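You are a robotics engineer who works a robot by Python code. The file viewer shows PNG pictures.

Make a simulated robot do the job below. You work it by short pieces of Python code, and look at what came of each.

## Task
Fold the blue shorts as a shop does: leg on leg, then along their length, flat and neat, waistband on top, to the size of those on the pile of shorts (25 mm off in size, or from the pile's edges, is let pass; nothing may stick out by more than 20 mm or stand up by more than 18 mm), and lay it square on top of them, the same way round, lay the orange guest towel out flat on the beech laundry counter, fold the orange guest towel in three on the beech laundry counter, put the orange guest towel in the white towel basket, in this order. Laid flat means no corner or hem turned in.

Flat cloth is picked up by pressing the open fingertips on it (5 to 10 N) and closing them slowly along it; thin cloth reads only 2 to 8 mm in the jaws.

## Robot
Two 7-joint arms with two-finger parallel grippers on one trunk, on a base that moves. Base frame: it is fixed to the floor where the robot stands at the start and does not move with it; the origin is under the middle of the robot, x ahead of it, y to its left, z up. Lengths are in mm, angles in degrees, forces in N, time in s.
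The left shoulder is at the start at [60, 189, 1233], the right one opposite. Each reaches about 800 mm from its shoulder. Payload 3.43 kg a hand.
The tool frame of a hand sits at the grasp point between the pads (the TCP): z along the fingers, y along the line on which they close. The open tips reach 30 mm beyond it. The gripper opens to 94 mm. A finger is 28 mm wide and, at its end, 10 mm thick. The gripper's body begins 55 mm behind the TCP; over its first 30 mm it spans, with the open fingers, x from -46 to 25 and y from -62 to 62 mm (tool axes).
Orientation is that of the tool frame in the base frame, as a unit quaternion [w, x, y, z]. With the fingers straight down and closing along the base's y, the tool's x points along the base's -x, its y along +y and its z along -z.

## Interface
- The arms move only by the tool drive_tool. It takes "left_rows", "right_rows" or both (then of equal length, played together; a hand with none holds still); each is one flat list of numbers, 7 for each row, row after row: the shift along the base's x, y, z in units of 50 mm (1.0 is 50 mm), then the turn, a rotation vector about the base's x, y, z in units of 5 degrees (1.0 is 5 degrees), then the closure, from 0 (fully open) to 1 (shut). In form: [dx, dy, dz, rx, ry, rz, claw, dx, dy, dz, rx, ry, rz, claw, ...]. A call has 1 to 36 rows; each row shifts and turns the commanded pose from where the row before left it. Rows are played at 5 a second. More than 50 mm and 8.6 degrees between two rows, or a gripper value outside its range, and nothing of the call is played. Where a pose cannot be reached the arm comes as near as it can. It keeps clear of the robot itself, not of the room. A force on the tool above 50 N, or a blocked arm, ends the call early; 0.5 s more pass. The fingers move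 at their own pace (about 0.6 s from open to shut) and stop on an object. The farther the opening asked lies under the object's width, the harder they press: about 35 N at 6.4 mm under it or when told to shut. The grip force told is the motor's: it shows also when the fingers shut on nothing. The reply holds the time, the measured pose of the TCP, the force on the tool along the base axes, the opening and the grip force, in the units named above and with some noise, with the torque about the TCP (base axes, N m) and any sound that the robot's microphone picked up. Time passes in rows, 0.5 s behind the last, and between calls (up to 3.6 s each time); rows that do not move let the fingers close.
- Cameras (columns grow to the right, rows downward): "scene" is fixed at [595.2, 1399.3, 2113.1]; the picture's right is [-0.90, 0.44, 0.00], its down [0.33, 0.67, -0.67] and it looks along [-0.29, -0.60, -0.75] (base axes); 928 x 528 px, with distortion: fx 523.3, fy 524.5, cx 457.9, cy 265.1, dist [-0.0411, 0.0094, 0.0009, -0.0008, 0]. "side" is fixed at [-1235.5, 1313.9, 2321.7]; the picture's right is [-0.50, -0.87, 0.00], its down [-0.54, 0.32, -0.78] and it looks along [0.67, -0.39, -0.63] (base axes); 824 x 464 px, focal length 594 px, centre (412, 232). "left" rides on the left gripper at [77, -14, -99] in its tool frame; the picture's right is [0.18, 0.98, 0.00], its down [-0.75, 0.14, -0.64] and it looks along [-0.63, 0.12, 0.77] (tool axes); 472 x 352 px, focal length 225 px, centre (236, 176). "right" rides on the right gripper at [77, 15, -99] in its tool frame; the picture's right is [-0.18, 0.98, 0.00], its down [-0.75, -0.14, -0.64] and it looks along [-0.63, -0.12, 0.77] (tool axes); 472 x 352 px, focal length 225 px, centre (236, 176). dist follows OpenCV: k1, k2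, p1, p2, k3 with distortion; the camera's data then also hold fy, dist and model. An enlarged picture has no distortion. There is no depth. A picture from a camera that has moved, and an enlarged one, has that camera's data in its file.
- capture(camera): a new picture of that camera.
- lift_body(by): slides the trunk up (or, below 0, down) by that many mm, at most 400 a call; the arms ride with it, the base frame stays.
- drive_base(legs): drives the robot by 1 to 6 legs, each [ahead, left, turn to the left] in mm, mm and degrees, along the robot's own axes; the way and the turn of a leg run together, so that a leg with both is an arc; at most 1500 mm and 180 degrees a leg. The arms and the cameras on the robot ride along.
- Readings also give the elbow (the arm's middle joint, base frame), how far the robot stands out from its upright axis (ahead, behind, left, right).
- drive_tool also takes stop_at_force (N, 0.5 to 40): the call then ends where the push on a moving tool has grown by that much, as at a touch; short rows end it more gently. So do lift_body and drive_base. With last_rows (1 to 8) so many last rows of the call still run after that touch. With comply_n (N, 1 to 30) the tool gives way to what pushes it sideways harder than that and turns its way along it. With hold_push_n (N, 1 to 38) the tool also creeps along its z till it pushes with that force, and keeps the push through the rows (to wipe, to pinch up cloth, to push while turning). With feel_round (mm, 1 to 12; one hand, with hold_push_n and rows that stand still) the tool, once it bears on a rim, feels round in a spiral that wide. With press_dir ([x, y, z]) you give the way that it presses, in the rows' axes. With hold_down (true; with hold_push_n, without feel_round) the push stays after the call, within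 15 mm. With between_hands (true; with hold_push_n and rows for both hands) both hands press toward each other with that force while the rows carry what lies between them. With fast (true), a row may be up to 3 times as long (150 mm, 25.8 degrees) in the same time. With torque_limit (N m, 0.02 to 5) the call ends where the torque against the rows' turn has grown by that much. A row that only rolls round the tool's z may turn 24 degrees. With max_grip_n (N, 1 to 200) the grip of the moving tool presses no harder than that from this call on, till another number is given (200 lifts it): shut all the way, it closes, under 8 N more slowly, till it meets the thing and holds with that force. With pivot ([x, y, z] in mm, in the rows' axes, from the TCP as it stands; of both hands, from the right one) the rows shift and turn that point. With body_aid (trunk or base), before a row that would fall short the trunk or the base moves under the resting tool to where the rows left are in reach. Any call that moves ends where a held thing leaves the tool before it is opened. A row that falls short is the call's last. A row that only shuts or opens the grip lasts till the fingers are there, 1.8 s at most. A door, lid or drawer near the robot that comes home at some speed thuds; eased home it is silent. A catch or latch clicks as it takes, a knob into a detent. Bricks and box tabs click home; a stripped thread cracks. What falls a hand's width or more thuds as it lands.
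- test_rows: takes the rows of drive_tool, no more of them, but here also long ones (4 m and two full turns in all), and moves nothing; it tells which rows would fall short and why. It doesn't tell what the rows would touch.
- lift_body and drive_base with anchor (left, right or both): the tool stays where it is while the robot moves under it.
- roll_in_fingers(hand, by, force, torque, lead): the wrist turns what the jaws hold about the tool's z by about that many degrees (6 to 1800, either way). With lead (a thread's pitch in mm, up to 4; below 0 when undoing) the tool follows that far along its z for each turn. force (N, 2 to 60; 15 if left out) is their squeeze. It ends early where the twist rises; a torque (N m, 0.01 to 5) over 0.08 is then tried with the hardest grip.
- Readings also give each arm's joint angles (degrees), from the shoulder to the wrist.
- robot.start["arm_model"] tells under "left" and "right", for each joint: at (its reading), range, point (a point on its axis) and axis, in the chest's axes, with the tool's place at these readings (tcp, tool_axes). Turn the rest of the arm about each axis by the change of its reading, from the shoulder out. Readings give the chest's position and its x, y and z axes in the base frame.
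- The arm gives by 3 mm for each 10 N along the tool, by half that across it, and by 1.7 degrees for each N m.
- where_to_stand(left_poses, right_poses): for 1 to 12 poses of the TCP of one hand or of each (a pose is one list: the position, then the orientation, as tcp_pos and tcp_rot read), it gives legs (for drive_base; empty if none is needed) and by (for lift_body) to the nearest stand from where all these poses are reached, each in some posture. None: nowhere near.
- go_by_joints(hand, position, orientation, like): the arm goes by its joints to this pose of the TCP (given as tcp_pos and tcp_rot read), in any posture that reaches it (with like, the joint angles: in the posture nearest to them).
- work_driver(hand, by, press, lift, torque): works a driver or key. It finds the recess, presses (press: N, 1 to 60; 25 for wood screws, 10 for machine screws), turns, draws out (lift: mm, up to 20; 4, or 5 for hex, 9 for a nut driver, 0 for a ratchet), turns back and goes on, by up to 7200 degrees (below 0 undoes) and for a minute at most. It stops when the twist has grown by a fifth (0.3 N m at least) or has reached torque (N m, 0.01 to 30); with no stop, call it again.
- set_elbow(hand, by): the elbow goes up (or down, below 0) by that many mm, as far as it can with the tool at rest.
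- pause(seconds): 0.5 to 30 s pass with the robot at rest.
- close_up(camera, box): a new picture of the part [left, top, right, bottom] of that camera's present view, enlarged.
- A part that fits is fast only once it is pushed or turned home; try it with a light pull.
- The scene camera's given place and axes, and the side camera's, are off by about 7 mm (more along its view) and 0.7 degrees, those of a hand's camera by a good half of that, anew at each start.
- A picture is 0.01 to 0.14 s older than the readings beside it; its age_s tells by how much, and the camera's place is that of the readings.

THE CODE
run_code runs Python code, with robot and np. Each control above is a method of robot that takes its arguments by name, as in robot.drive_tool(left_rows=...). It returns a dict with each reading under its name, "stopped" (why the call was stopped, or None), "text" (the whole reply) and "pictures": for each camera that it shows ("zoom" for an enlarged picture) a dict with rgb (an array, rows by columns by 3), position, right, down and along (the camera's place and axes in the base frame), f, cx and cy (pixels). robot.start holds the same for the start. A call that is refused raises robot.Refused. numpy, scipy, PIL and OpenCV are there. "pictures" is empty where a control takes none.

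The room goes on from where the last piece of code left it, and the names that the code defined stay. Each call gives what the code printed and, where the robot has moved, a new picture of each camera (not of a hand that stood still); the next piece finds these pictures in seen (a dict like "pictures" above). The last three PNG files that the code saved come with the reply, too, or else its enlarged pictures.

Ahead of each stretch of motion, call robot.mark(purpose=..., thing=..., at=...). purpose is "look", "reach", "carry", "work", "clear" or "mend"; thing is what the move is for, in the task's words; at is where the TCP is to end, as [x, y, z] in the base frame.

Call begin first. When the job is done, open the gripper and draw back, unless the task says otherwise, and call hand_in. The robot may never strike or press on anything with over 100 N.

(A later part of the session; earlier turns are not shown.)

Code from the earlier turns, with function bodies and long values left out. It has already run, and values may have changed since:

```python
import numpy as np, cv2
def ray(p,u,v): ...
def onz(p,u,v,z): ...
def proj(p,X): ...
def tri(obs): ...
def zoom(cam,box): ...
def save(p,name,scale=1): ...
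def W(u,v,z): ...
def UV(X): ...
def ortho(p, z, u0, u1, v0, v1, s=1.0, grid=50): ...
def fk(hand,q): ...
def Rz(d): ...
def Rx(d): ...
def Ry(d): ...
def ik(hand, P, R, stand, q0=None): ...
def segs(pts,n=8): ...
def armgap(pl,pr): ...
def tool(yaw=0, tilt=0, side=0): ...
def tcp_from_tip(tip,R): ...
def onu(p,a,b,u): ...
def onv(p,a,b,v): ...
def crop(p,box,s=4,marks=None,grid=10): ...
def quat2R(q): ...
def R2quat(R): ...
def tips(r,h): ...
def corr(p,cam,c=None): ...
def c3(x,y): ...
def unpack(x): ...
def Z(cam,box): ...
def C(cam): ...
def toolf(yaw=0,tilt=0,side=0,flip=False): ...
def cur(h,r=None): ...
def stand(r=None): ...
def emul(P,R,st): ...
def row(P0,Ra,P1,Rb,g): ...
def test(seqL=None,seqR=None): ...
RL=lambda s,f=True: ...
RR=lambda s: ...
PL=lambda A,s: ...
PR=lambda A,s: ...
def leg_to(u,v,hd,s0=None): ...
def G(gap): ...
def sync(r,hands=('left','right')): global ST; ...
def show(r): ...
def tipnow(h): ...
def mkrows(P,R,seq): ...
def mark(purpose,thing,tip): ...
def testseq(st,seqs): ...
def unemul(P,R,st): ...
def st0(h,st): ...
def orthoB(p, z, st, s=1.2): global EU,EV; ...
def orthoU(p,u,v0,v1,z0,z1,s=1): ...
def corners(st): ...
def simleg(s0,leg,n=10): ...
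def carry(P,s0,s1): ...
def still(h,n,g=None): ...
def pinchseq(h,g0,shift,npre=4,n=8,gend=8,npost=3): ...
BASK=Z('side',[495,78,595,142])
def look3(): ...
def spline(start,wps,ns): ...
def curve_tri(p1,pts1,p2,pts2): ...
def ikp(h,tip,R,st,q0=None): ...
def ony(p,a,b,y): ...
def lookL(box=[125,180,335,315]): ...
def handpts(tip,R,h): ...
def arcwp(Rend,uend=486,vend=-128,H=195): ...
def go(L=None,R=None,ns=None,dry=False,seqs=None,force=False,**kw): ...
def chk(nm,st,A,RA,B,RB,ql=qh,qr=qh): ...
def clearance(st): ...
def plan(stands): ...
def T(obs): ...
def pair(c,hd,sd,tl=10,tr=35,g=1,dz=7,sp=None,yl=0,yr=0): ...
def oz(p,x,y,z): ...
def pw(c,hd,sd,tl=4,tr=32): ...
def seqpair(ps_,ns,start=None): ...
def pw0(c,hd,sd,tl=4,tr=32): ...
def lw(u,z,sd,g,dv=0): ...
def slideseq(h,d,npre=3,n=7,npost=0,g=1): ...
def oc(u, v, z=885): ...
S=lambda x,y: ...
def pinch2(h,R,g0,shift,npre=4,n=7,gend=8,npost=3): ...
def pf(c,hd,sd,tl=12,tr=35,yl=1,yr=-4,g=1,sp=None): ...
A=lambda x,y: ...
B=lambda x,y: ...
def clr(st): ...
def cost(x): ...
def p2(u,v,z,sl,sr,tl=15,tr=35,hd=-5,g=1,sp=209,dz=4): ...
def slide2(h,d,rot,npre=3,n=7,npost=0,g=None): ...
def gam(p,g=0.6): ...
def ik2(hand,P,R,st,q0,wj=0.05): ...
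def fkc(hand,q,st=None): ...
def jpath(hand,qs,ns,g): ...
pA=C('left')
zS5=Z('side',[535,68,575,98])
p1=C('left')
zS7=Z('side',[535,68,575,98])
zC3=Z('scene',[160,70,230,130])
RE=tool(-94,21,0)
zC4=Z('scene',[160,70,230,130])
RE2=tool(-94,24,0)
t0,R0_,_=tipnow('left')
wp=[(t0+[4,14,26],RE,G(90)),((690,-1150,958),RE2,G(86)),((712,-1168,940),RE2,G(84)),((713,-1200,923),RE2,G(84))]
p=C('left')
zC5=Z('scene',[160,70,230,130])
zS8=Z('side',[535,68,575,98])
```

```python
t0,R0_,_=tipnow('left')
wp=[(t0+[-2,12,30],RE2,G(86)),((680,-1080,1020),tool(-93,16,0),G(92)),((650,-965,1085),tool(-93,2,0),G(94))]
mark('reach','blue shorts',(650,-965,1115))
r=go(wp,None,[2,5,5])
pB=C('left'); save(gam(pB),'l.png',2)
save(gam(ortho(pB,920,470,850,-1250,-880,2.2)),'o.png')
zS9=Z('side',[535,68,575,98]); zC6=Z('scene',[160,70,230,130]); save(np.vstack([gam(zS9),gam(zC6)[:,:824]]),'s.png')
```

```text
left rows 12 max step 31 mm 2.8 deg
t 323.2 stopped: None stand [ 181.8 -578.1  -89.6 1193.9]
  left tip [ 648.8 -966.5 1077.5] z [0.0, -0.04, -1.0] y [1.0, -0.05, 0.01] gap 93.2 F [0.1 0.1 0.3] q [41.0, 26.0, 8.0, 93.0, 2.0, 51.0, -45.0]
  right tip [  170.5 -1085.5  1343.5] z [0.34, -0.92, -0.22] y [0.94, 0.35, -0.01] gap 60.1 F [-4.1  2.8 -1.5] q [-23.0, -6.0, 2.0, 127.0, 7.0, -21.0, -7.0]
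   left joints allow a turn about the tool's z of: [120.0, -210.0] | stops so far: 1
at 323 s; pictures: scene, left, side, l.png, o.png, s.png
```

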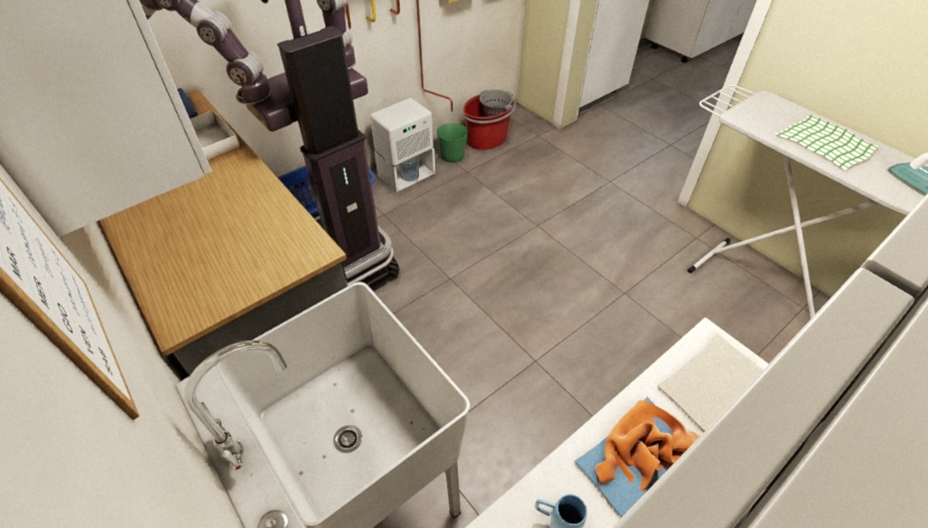

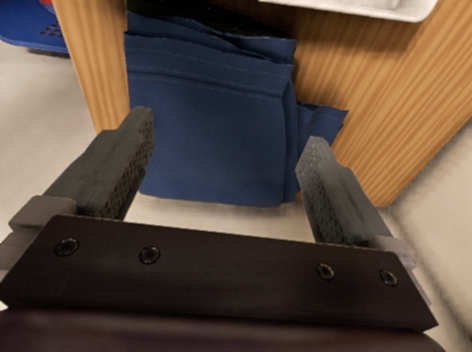

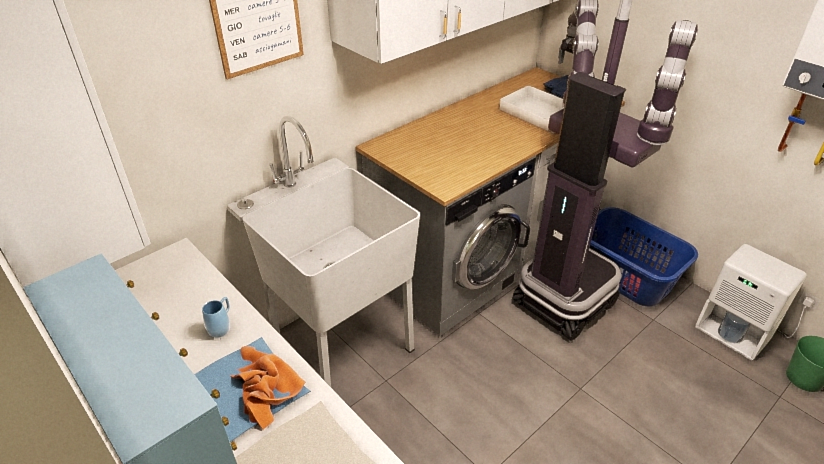

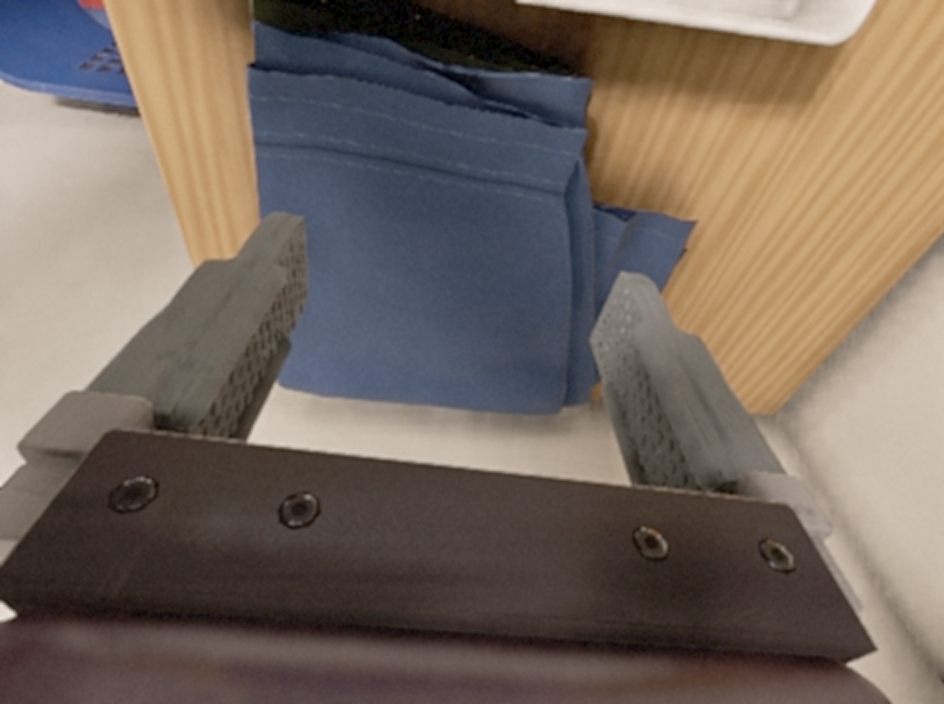

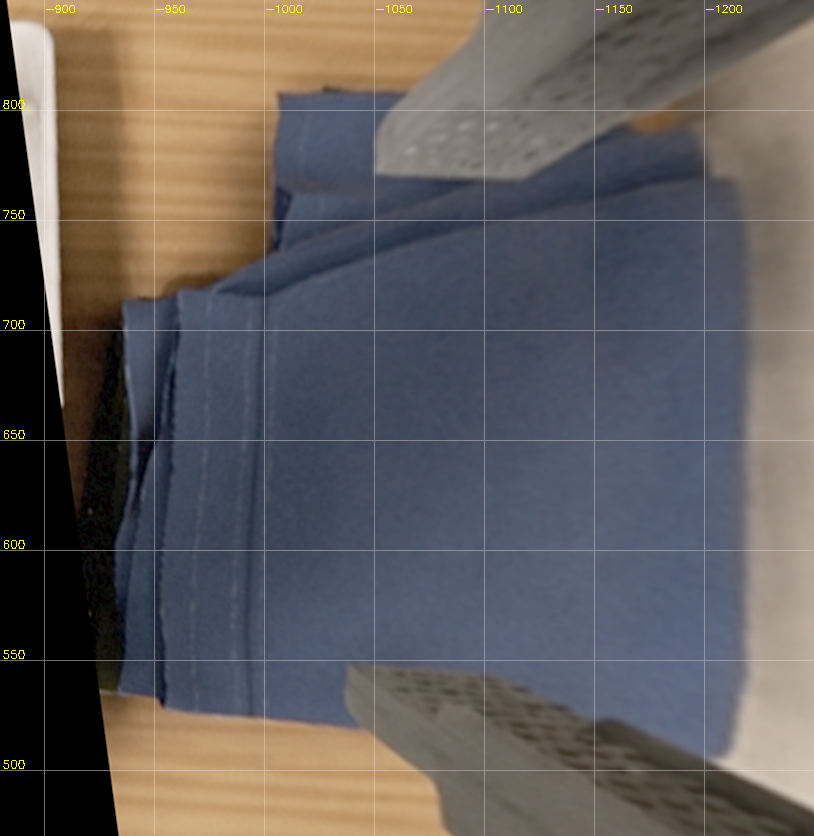

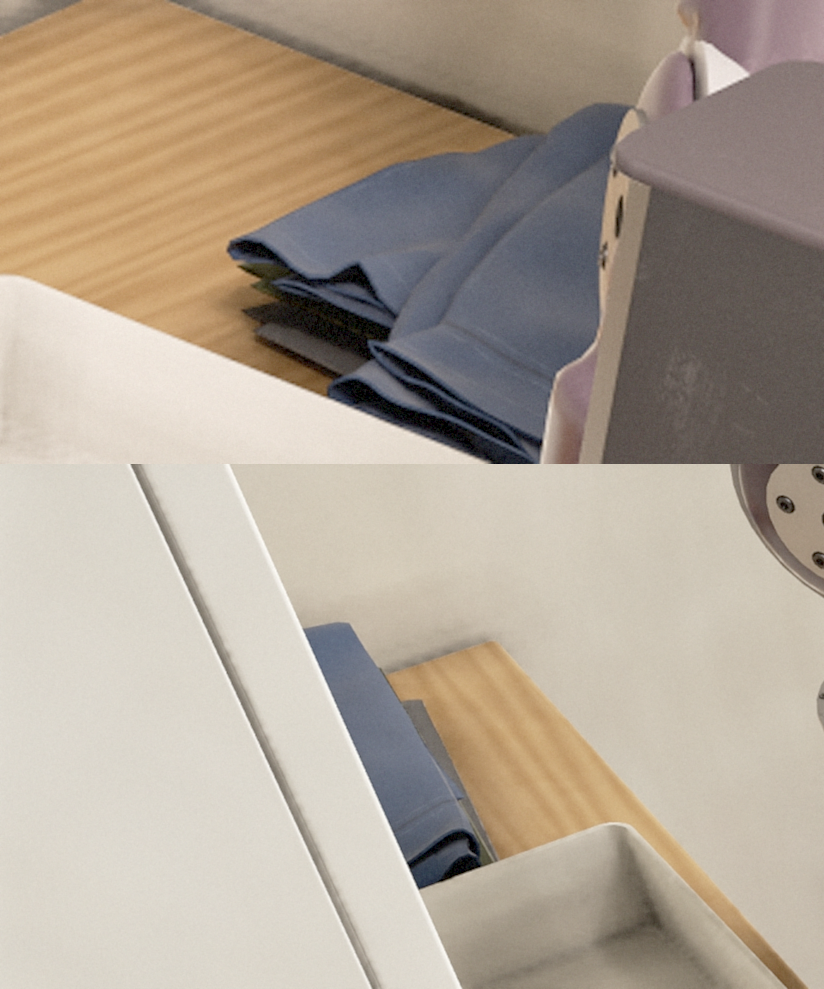

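```python
print(UV(pB['position']))
print('inner fold scene',[oz(zC6,335,159,z).round().tolist() for z in (915,920,925,930,935)])
print('inner fold left',[oz(pB,147,195,z).round().tolist() for z in (915,920,925,930,935)])
print('outer fold side',[oz(zS9,600,103,z).round().tolist() for z in (915,920,925,930,935,940)])
print('outer fold left strip',[oz(pB,290,202,z).round().tolist() for z in (915,920,925,930,935,940)])
print('outer fold left top',[oz(pB,270,207,z).round().tolist() for z in (915,920,925,930,935,940)])
print('top outer',T([(pB,293,64),(zS9,370,342)]))
print('low outer',T([(pB,295,40),(zS9,331,385)]))
print('top inner',T([(pB,124,33),(zC6,470,372)]))
print('low inner',T([(pB,126,11),(zC6,478,400)]))
print('hem',T([(pB,347,111),(zS9,228,247)]),'wr',T([(pB,317,107),(zS9,361,264)]))
zf=Z('left',[130,150,320,230]); save(gam(zf),'l.png',2)
```

```text
[ 642.5 -887.8 1200.2]
inner fold scene [[517.0, -1217.0, 915.0], [518.0, -1207.0, 920.0], [520.0, -1197.0, 925.0], [521.0, -1187.0, 930.0], [523.0, -1176.0, 935.0]]
inner fold left [[517.0, -1221.0, 915.0], [519.0, -1215.0, 920.0], [521.0, -1209.0, 925.0], [523.0, -1203.0, 930.0], [526.0, -1197.0, 935.0]]
outer fold side [[803.0, -1209.0, 915.0], [797.0, -1199.0, 920.0], [791.0, -1189.0, 925.0], [784.0, -1179.0, 930.0], [778.0, -1169.0, 935.0], [772.0, -1160.0, 940.0]]
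outer fold left strip [[789.0, -1203.0, 915.0], [786.0, -1198.0, 920.0], [784.0, -1192.0, 925.0], [781.0, -1187.0, 930.0], [779.0, -1181.0, 935.0], [776.0, -1176.0, 940.0]]
outer fold left top [[754.0, -1223.0, 915.0], [752.0, -1217.0, 920.0], [750.0, -1212.0, 925.0], [748.0, -1206.0, 930.0], [746.0, -1200.0, 935.0], [744.0, -1194.0, 940.0]]
top outer (array([ 715.5, -956.1,  933.3]), [1.5, 1.5])
low outer (array([ 713.2, -934.5,  925. ]), [2.1, 2.1])
top inner (array([ 534.8, -952.6,  925.5]), [3.2, 3.2])
low inner (array([ 539.1, -933.8,  921. ]), [3.5, 3.5])
hem (array([  812. , -1008. ,   916.7]), [2.9, 2.9]) wr (array([  758. , -1002.3,   933.2]), [1.5, 1.5])
at 323 s; pictures: l.png
```

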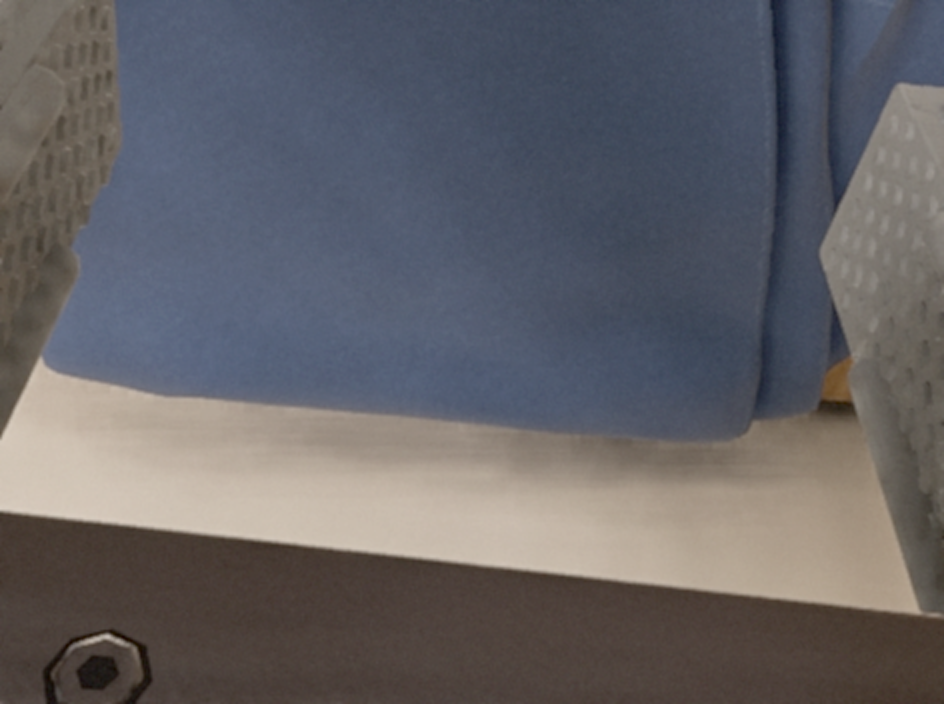

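```python
wp=[((620,-1060,1060),tool(-50,12,-4),G(60)),((570,-1160,1010),tool(-3,4,-12),G(30))]
print(go(wp,None,[6,7],dry=True)); print(handpts(wp[-1][0],wp[-1][1],'left'))
```

```text
{'left': [20.9, 7.4]} every row is in reach
True
{'cam': array([  485., -1144.,  1134.]), 'body+': array([  543., -1092.,  1081.]), 'body+2': array([  538., -1190.,  1102.]), 'body-': array([  613., -1095.,  1086.]), 'body-2': array([  608., -1193.,  1106.]), 'wrist': array([  556., -1110.,  1239.])}
at 323 s; pictures: scene, side
```

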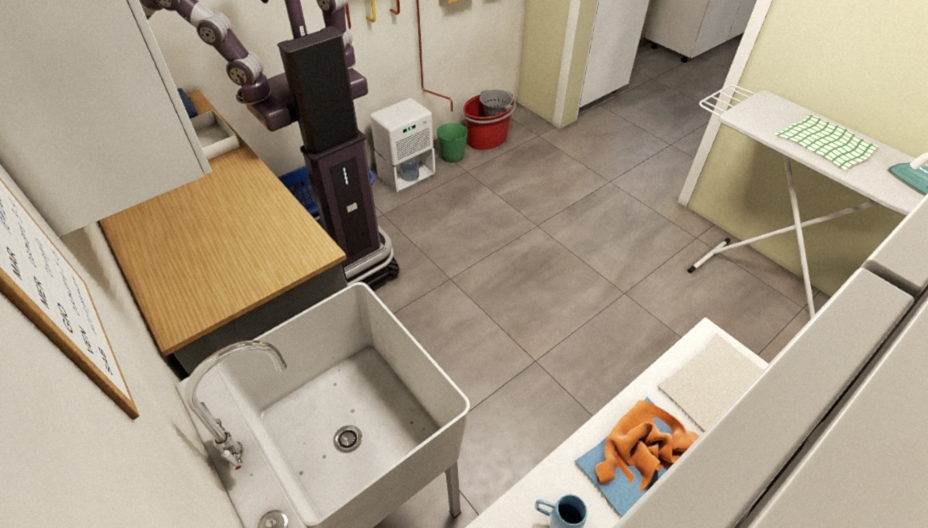

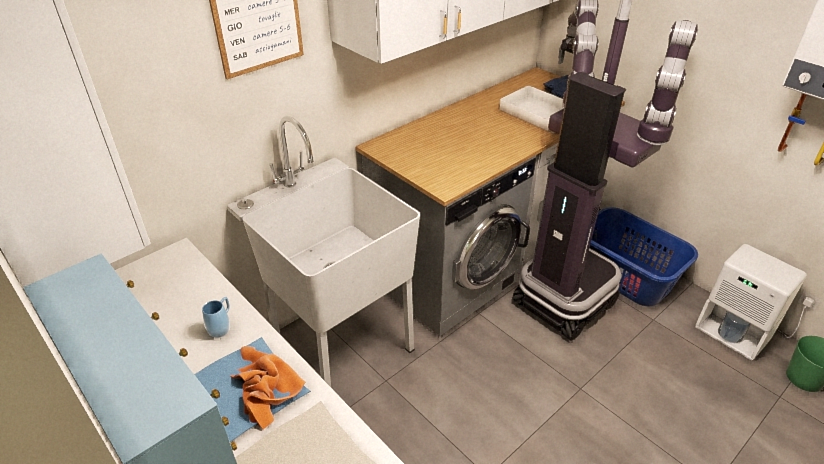

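```python
wp=[((605,-1060,1055),tool(-50,10,-4),G(60)),((545,-1160,1000),tool(-3,2,-12),G(30))]
mark('look','blue shorts',(545,-1154,1030))
r=go(wp,None,[6,7])
pC=C('left'); print(UV(pC['position'])); save(gam(pC),'l.png',2)
save(gam(ortho(pC,913,470,800,-1250,-950,2.8)),'o.png')
```

```text
left rows 13 max step 22 mm 7.3 deg
t 326.2 stopped: None stand [ 181.8 -578.1  -89.6 1194.2]
  left tip [  545.5 -1160.3   999.6] z [0.02, -0.2, -0.98] y [0.05, 0.98, -0.2] gap 30.4 F [0.1 0.1 0. ] q [20.0, 47.0, 7.0, 73.0, 4.0, 41.0, 65.0]
  right tip [  170.  -1085.6  1343.8] z [0.34, -0.92, -0.21] y [0.94, 0.35, -0.01] gap 60.1 F [-4.1  2.9 -1.5] q [-23.0, -6.0, 2.0, 128.0, 7.0, -21.0, -7.0]
   left joints allow a turn about the tool's z of: [230.0, -100.0] | stops so far: 1
[  469.3 -1140.9  1122.3]
at 326 s; pictures: scene, left, side, l.png, o.png
```

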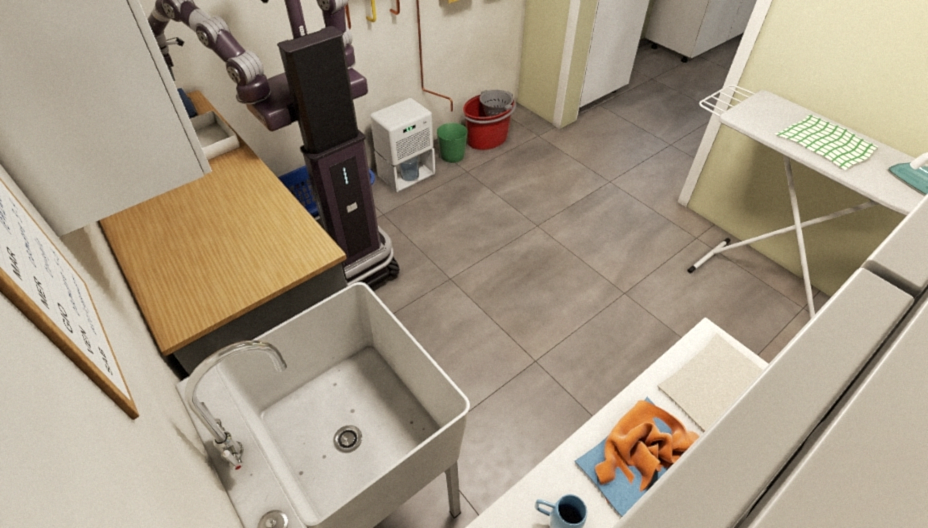

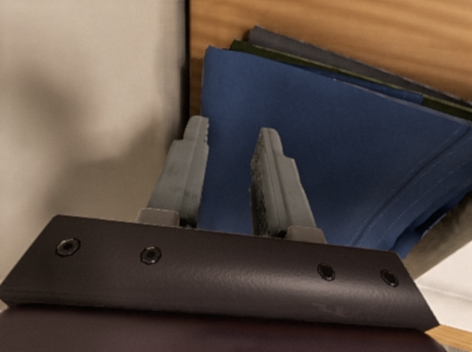

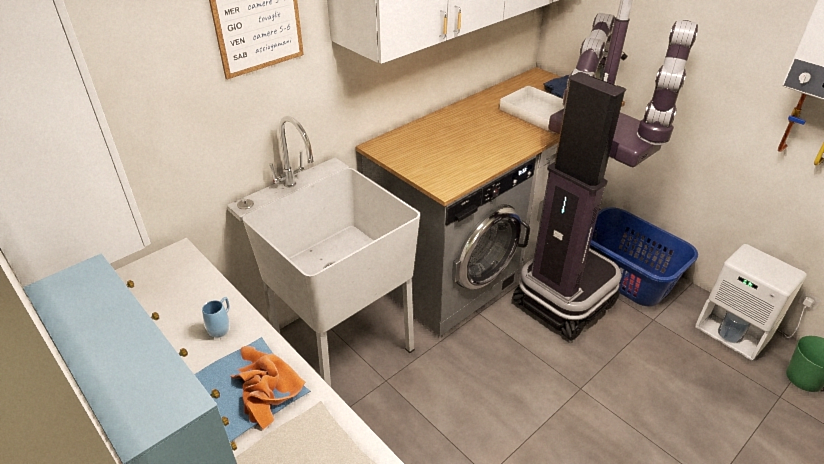

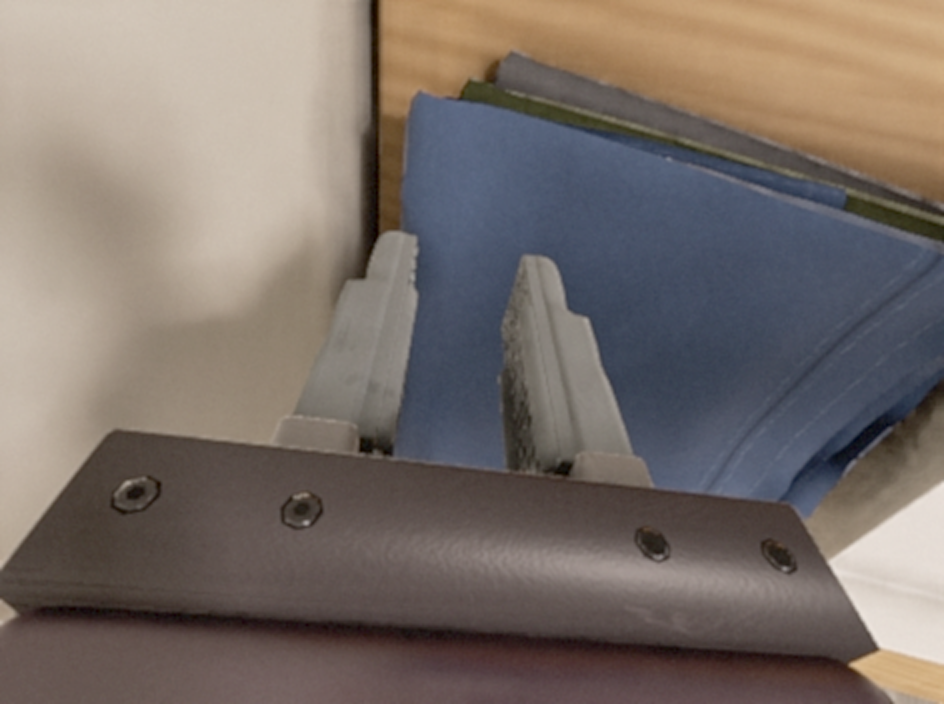

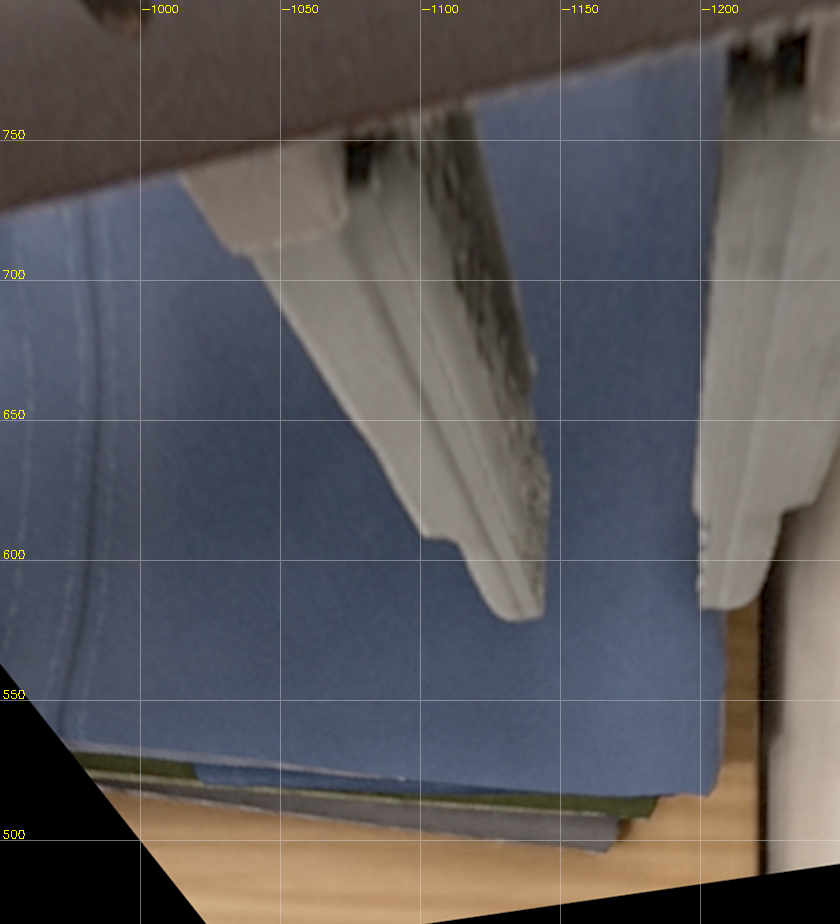

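```python
mark('reach','blue shorts',(735,-985,942))
r=go([((640,-1125,1010),tool(8,10,-8),G(94))],None,[5])
pD=C('left'); print(UV(pD['position'])); save(gam(pD),'l.png',2)
save(gam(ortho(pD,920,560,860,-1250,-900,2.6)),'o.png')
```

```text
left rows 5 max step 24 mm 3.0 deg
t 327.6 stopped: None stand [ 181.8 -578.1  -89.6 1194.2]
  left tip [  641.2 -1125.3  1010.8] z [0.19, -0.12, -0.98] y [-0.14, 0.98, -0.15] gap 94.0 F [ 0.1  0.2 -0.2] q [26.0, 48.0, 6.0, 70.0, -9.0, 45.0, 78.0]
  right tip [  170.4 -1085.7  1343.7] z [0.34, -0.92, -0.21] y [0.94, 0.35, -0.01] gap 60.1 F [-4.1  2.8 -1.4] q [-23.0, -6.0, 2.0, 127.0, 7.0, -21.0, -7.0]
   left joints allow a turn about the tool's z of: [250.0, -90.0] | stops so far: 1
[  547.9 -1131.7  1122.6]
at 328 s; pictures: scene, left, side, l.png, o.png
```

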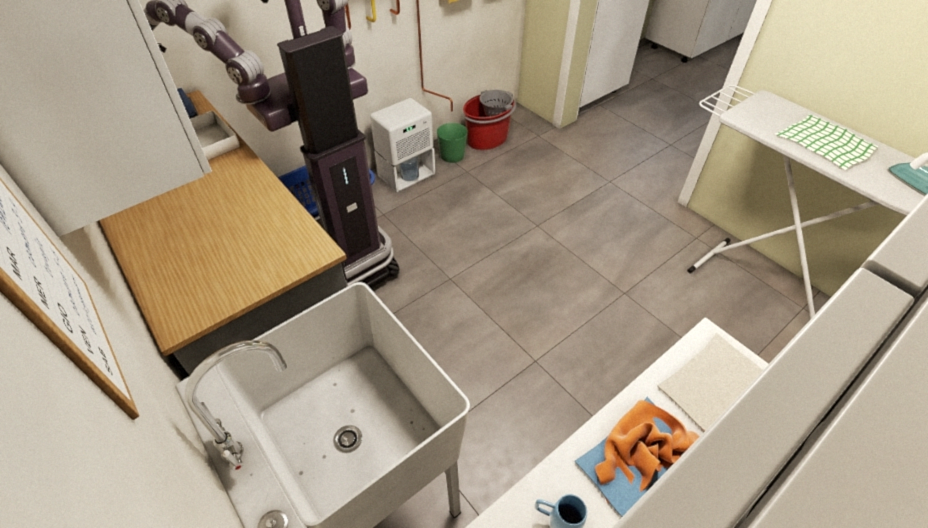

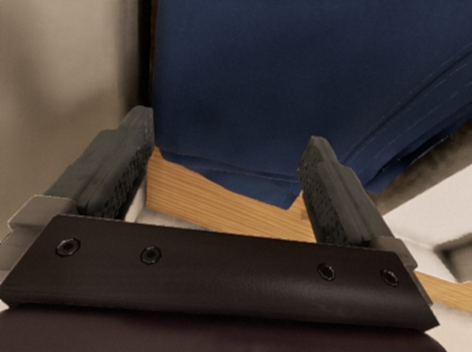

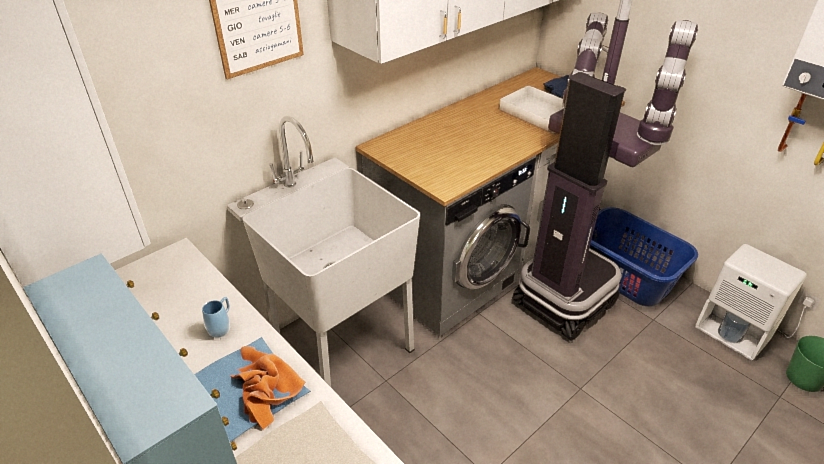

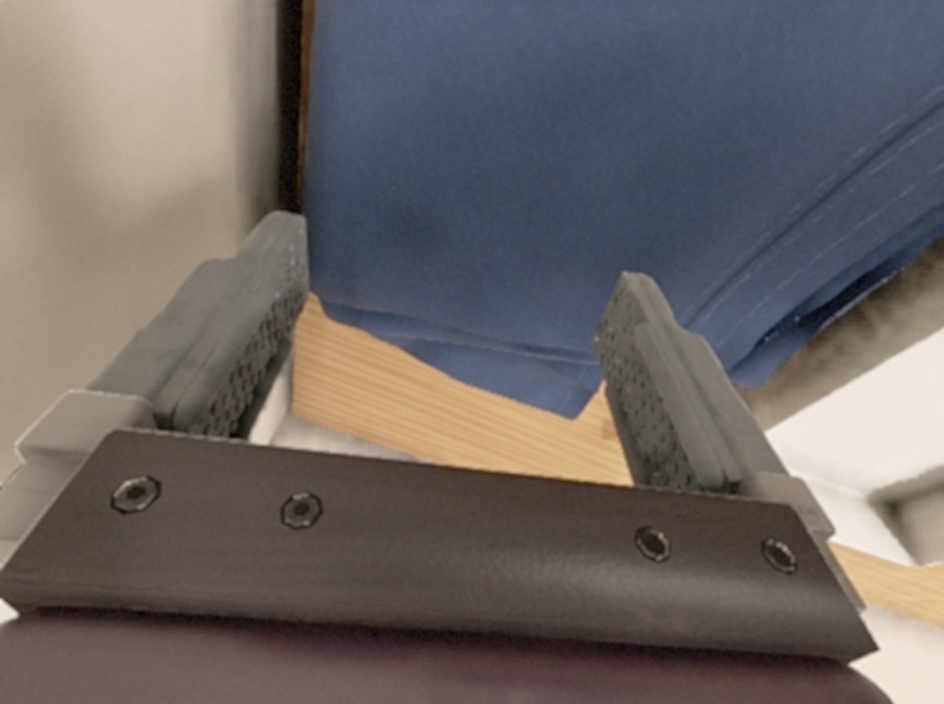

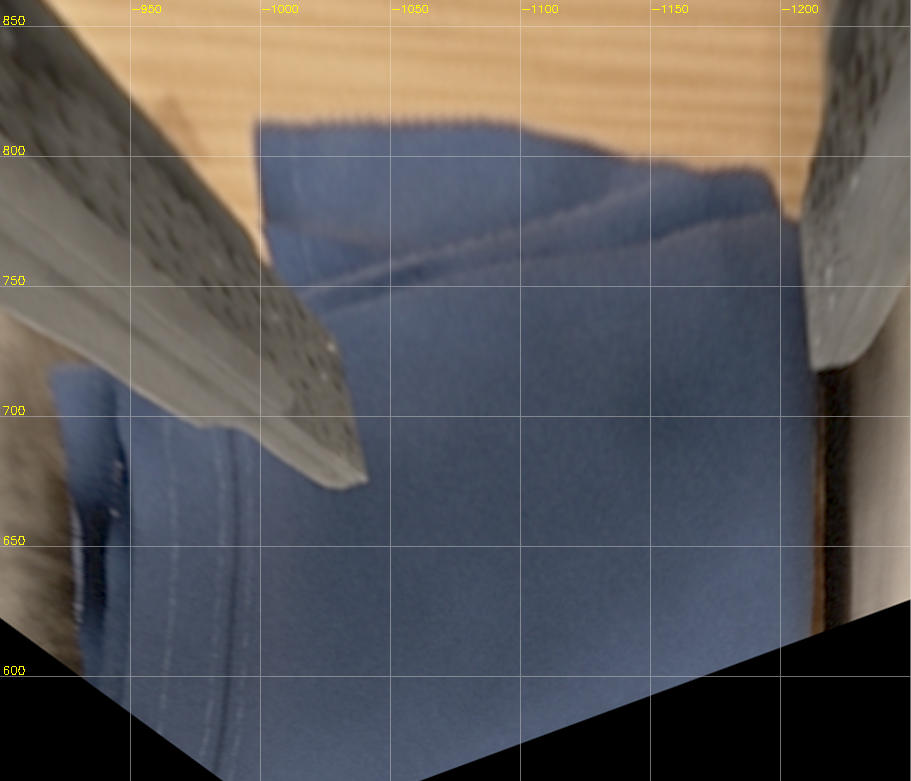

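```python
RF=tool(45,0,0)
wp=[((712,-1005,975),tool(38,3,-2),G(80)),((731,-981,945),RF,G(78)),((731,-981,912),RF,G(78))]
print(go(wp,None,[5,2,3],dry=True))
mark('work','blue shorts',(731,-981,940))
r=go(wp,None,[5,2,3])
r=go(seqs={'left':still('left',6)},hold_push_n=12,press_dir=[0,0,-1])
p=C('left'); save(gam(p),'l.png',2)
zS10=Z('side',[535,68,575,98]); save(gam(zS10),'s.png')
```

```text
{'left': [34.0, 6.2]} every row is in reach
True
left rows 10 max step 34 mm 6.2 deg
t 330.1 stopped: None stand [ 181.8 -578.1  -89.6 1194.1]
  left tip [ 730.4 -980.1  912.6] z [0.0, 0.01, -1.0] y [-0.71, 0.71, 0.0] gap 76.8 F [0.4 0.1 2.7] q [46.0, 54.0, 12.0, 72.0, -0.0, 43.0, 89.0]
  right tip [  170.2 -1085.2  1343.9] z [0.34, -0.92, -0.21] y [0.94, 0.35, -0.01] gap 60.1 F [-4.1  2.9 -1.5] q [-23.0, -6.0, 2.0, 127.0, 7.0, -21.0, -7.0]
   left joints allow a turn about the tool's z of: [260.0, -80.0] | stops so far: 1
left rows 6 max step 0 mm 0.0 deg
t 331.4 stopped: None stand [ 181.8 -578.1  -89.6 1193.9]
  left tip [ 730.5 -980.6  910.9] z [-0.0, 0.01, -1.0] y [-0.71, 0.71, 0.01] gap 76.8 F [ 0.   1.1 11.7] q [46.0, 54.0, 11.0, 71.0, -0.0, 44.0, 89.0]
  right tip [  169.7 -1084.5  1344.1] z [0.34, -0.92, -0.21] y [0.94, 0.35, -0.01] gap 60.1 F [-4.   2.8 -1.5] q [-23.0, -6.0, 2.0, 127.0, 7.0, -21.0, -7.0]
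   left joints allow a turn about the tool's z of: [260.0, -80.0] | stops so far: 1
at 331 s; pictures: scene, left, side, l.png, s.png
```

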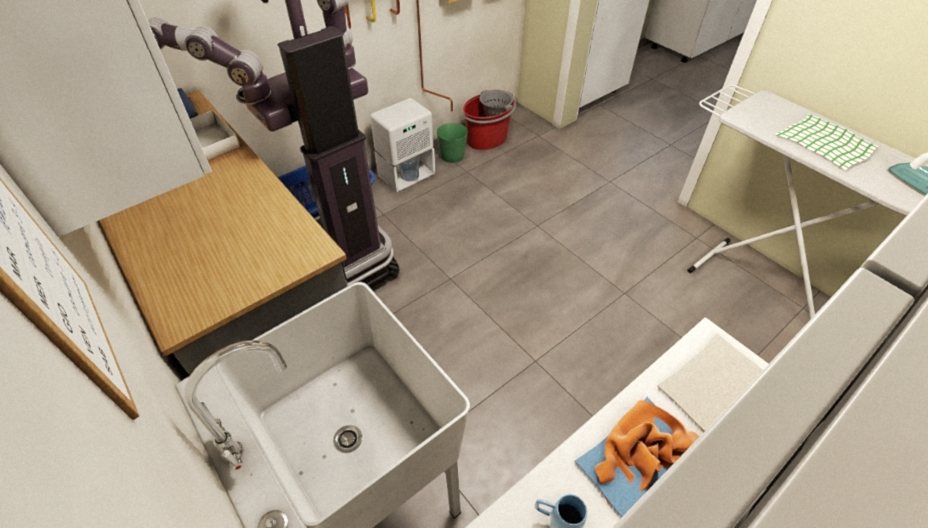

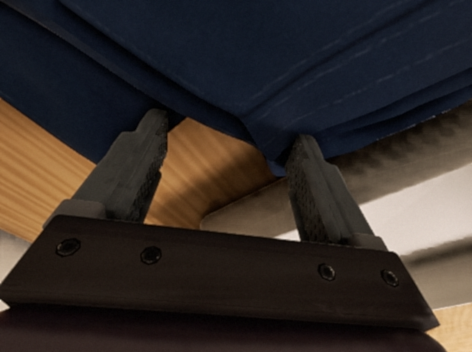

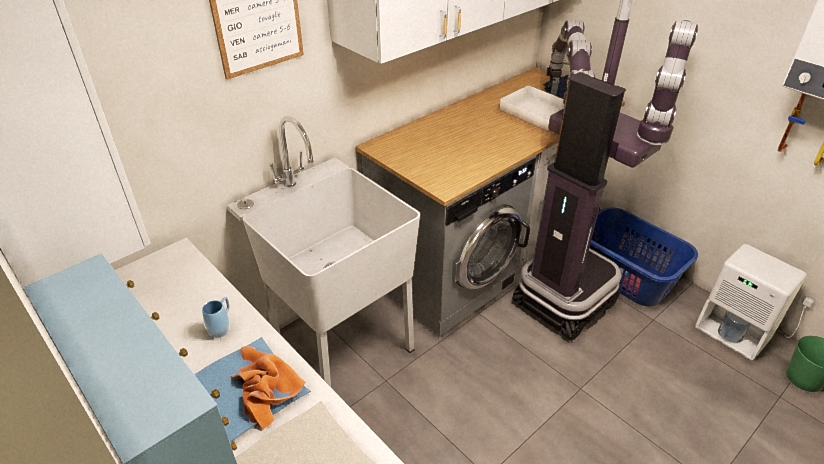

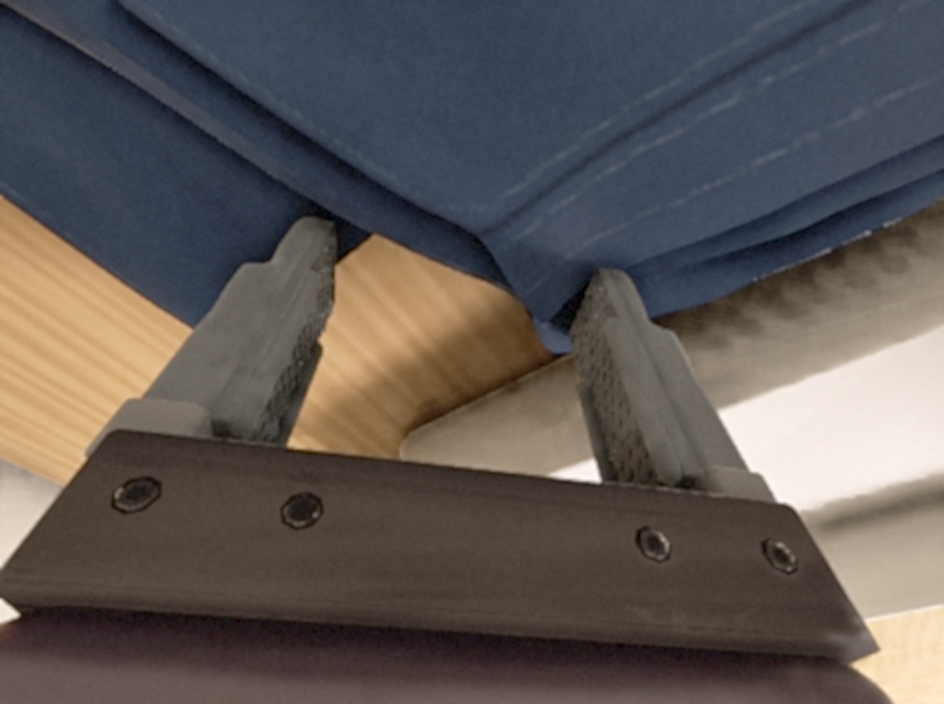

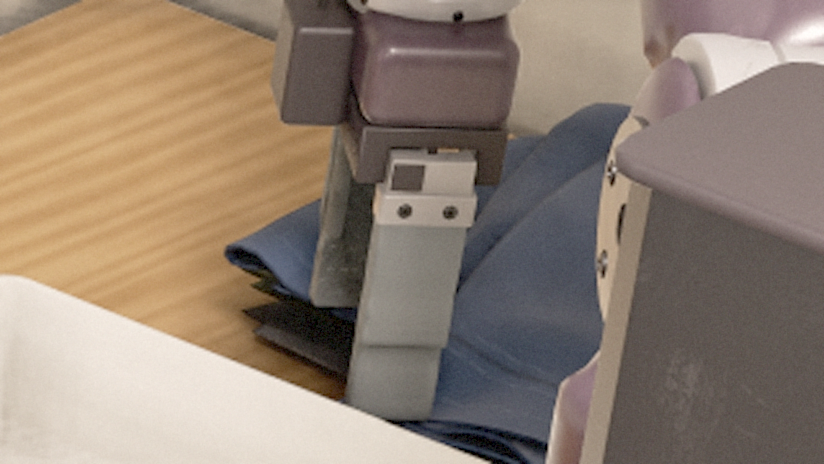

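```python
mark('mend','white towel basket',(650,-893,960))
wp=[((728,-976,945),RF,G(74)),((650,-895,1000),tool(0,0,0),G(34))]
r=go(wp,None,[2,7])
pE=C('left'); save(gam(pE),'l.png',2)
zS11=Z('side',[535,68,575,98]); zC7=Z('scene',[160,70,230,130]); save(np.vstack([gam(zS11),gam(zC7)[:,:824]]),'s.png')
save(gam(ortho(pE,940,560,900,-1100,-620,2)),'o.png')
```

```text
left rows 9 max step 23 mm 6.4 deg
t 333.8 stopped: None stand [ 181.8 -578.1  -89.6 1193.9]
  left tip [ 649.8 -895.1  995.1] z [0.01, -0.01, -1.0] y [0.0, 1.0, -0.01] gap 34.3 F [ 0.4 -0.1  0.3] q [48.0, 23.0, 20.0, 103.0, 0.0, 34.0, 42.0]
  right tip [  170.5 -1085.   1343.9] z [0.34, -0.92, -0.21] y [0.94, 0.35, -0.01] gap 60.1 F [-4.2  2.9 -1.5] q [-23.0, -6.0, 2.0, 127.0, 7.0, -21.0, -7.0]
   left joints allow a turn about the tool's z of: [210.0, -130.0] | stops so far: 1
at 334 s; pictures: scene, left, side, l.png, s.png, o.png
```

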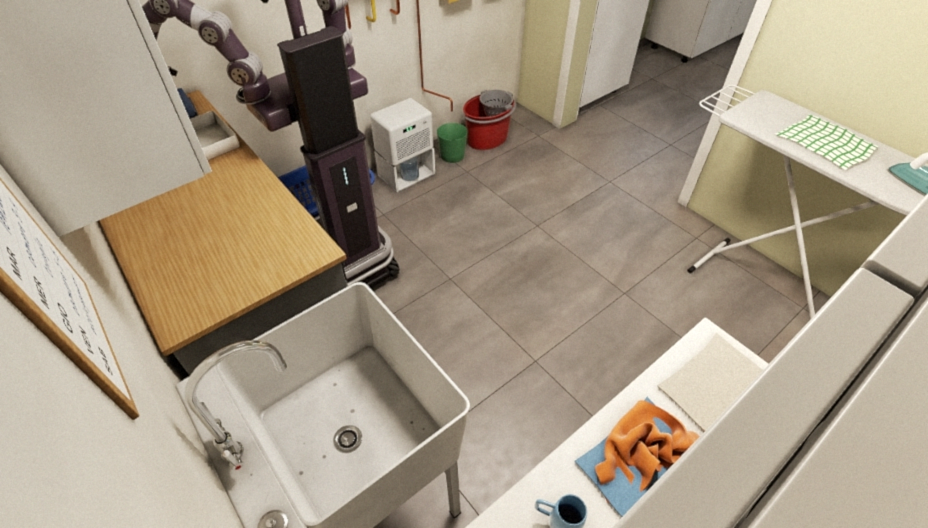

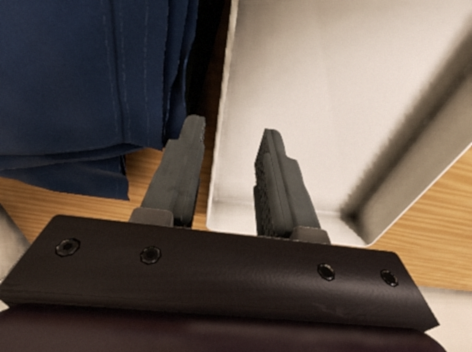

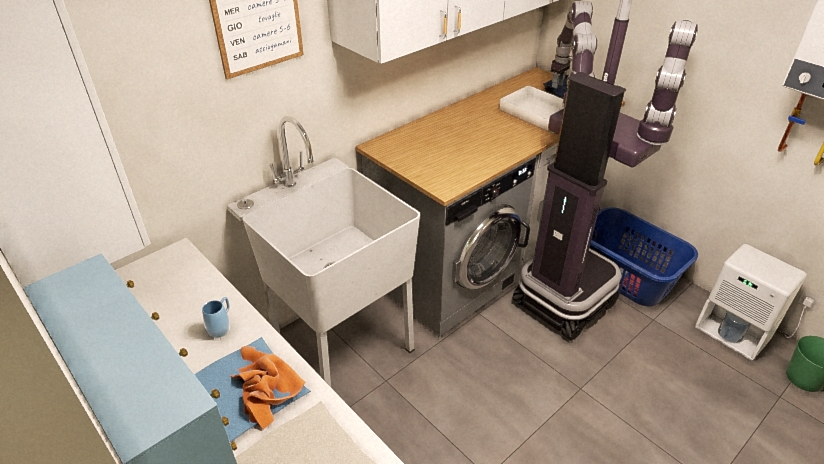

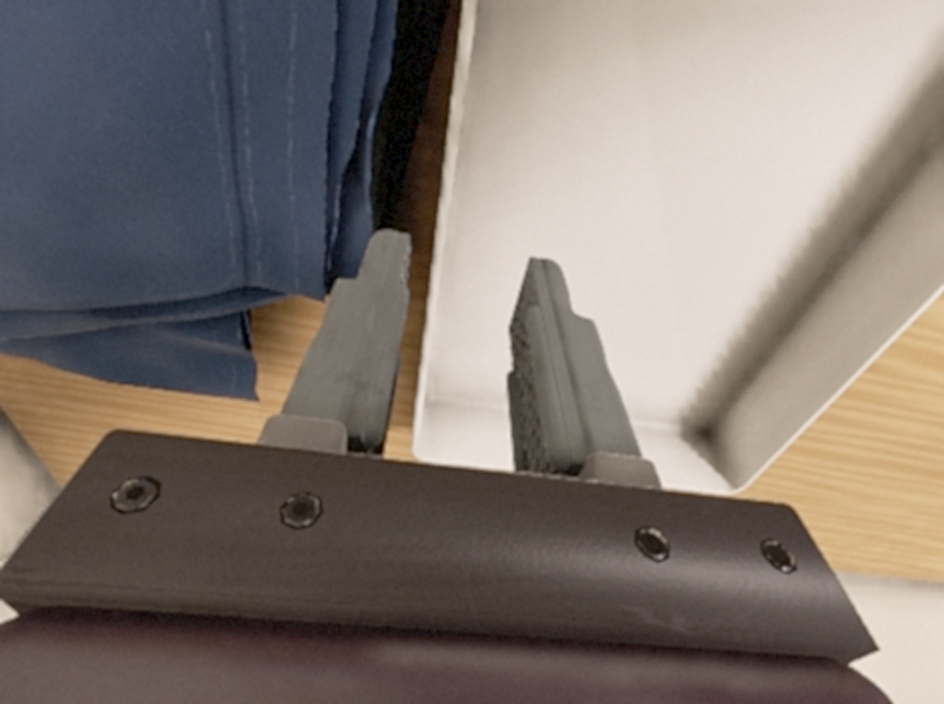

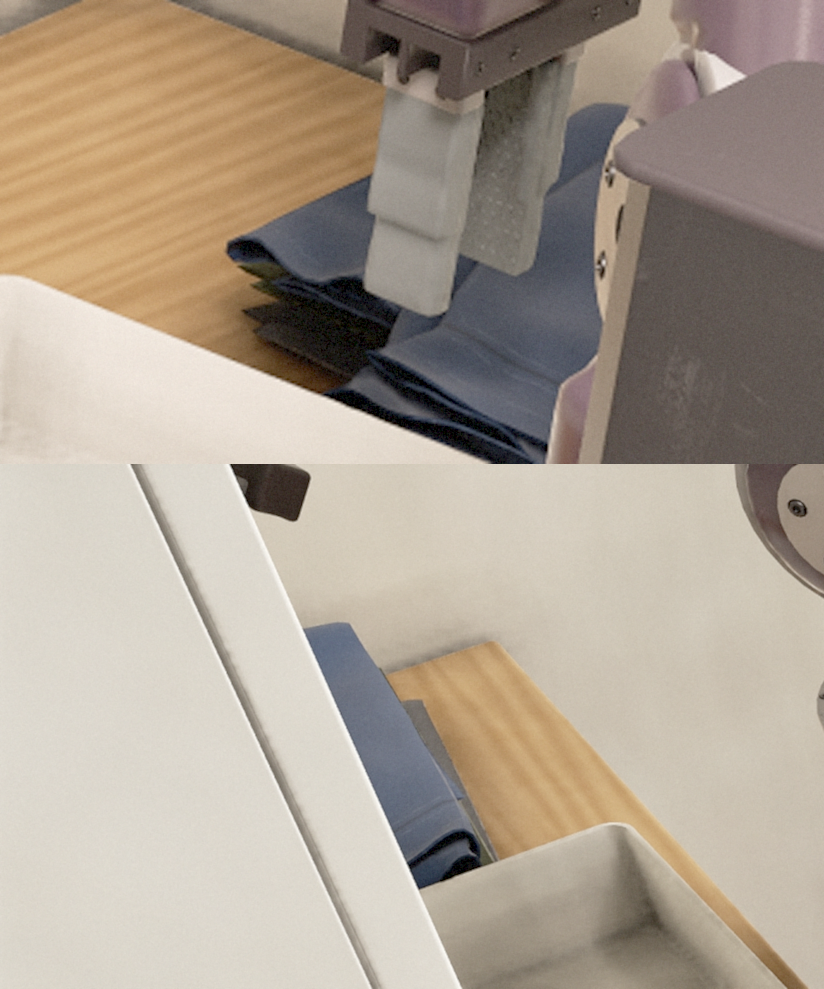

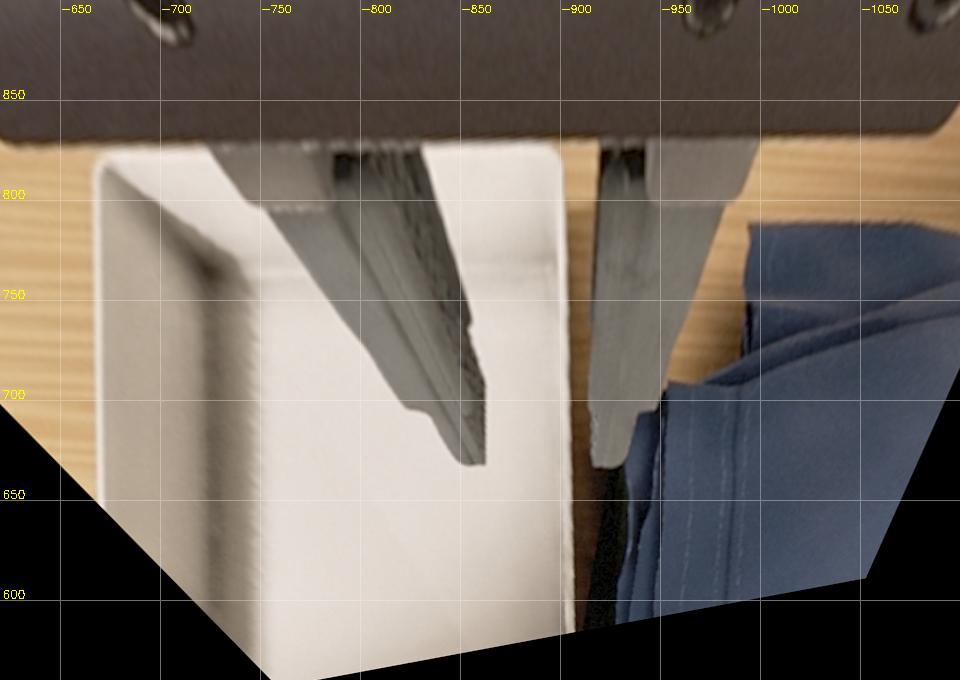

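```python
print('top outer',T([(pE,163,150),(zS11,368,353)]))
print('rim',oz(pE,229,40,940),oz(pE,212,190,940))
b=Z('side',[490,75,570,135]); 
s0=corr(robot.start['pictures']['side'],'side'); s1=C('side')
A=s0['rgb'][75:135,490:570]; B=s1['rgb'][75:135,490:570]
save(np.hstack([A,B]),'a.png',7)
print(BASK['rgb'].shape, BASK['f'],BASK['cx'],BASK['cy'],b['f'],b['cx'],b['cy'])
save(np.vstack([ortho(s0,940,430,900,-950,-580,1.5),ortho(b,940,430,900,-950,-580,1.5)]).transpose(1,0,2).copy(),'o.png')
save(np.hstack([ortho(BASK,940,430,900,-950,-580,1.5),ortho(b,940,430,900,-950,-580,1.5)]),'o2.png')
```

```text
top outer (array([ 716.9, -955.5,  929.2]), [0.0, 0.0])
rim [ 606.4 -904.9  940. ] [ 753.3 -900.   940. ]
(464, 824, 3) 4305.7 -552.2 1116.5 4592.7 -500.5 1214.1
at 334 s; pictures: a.png, o.png, o2.png
```

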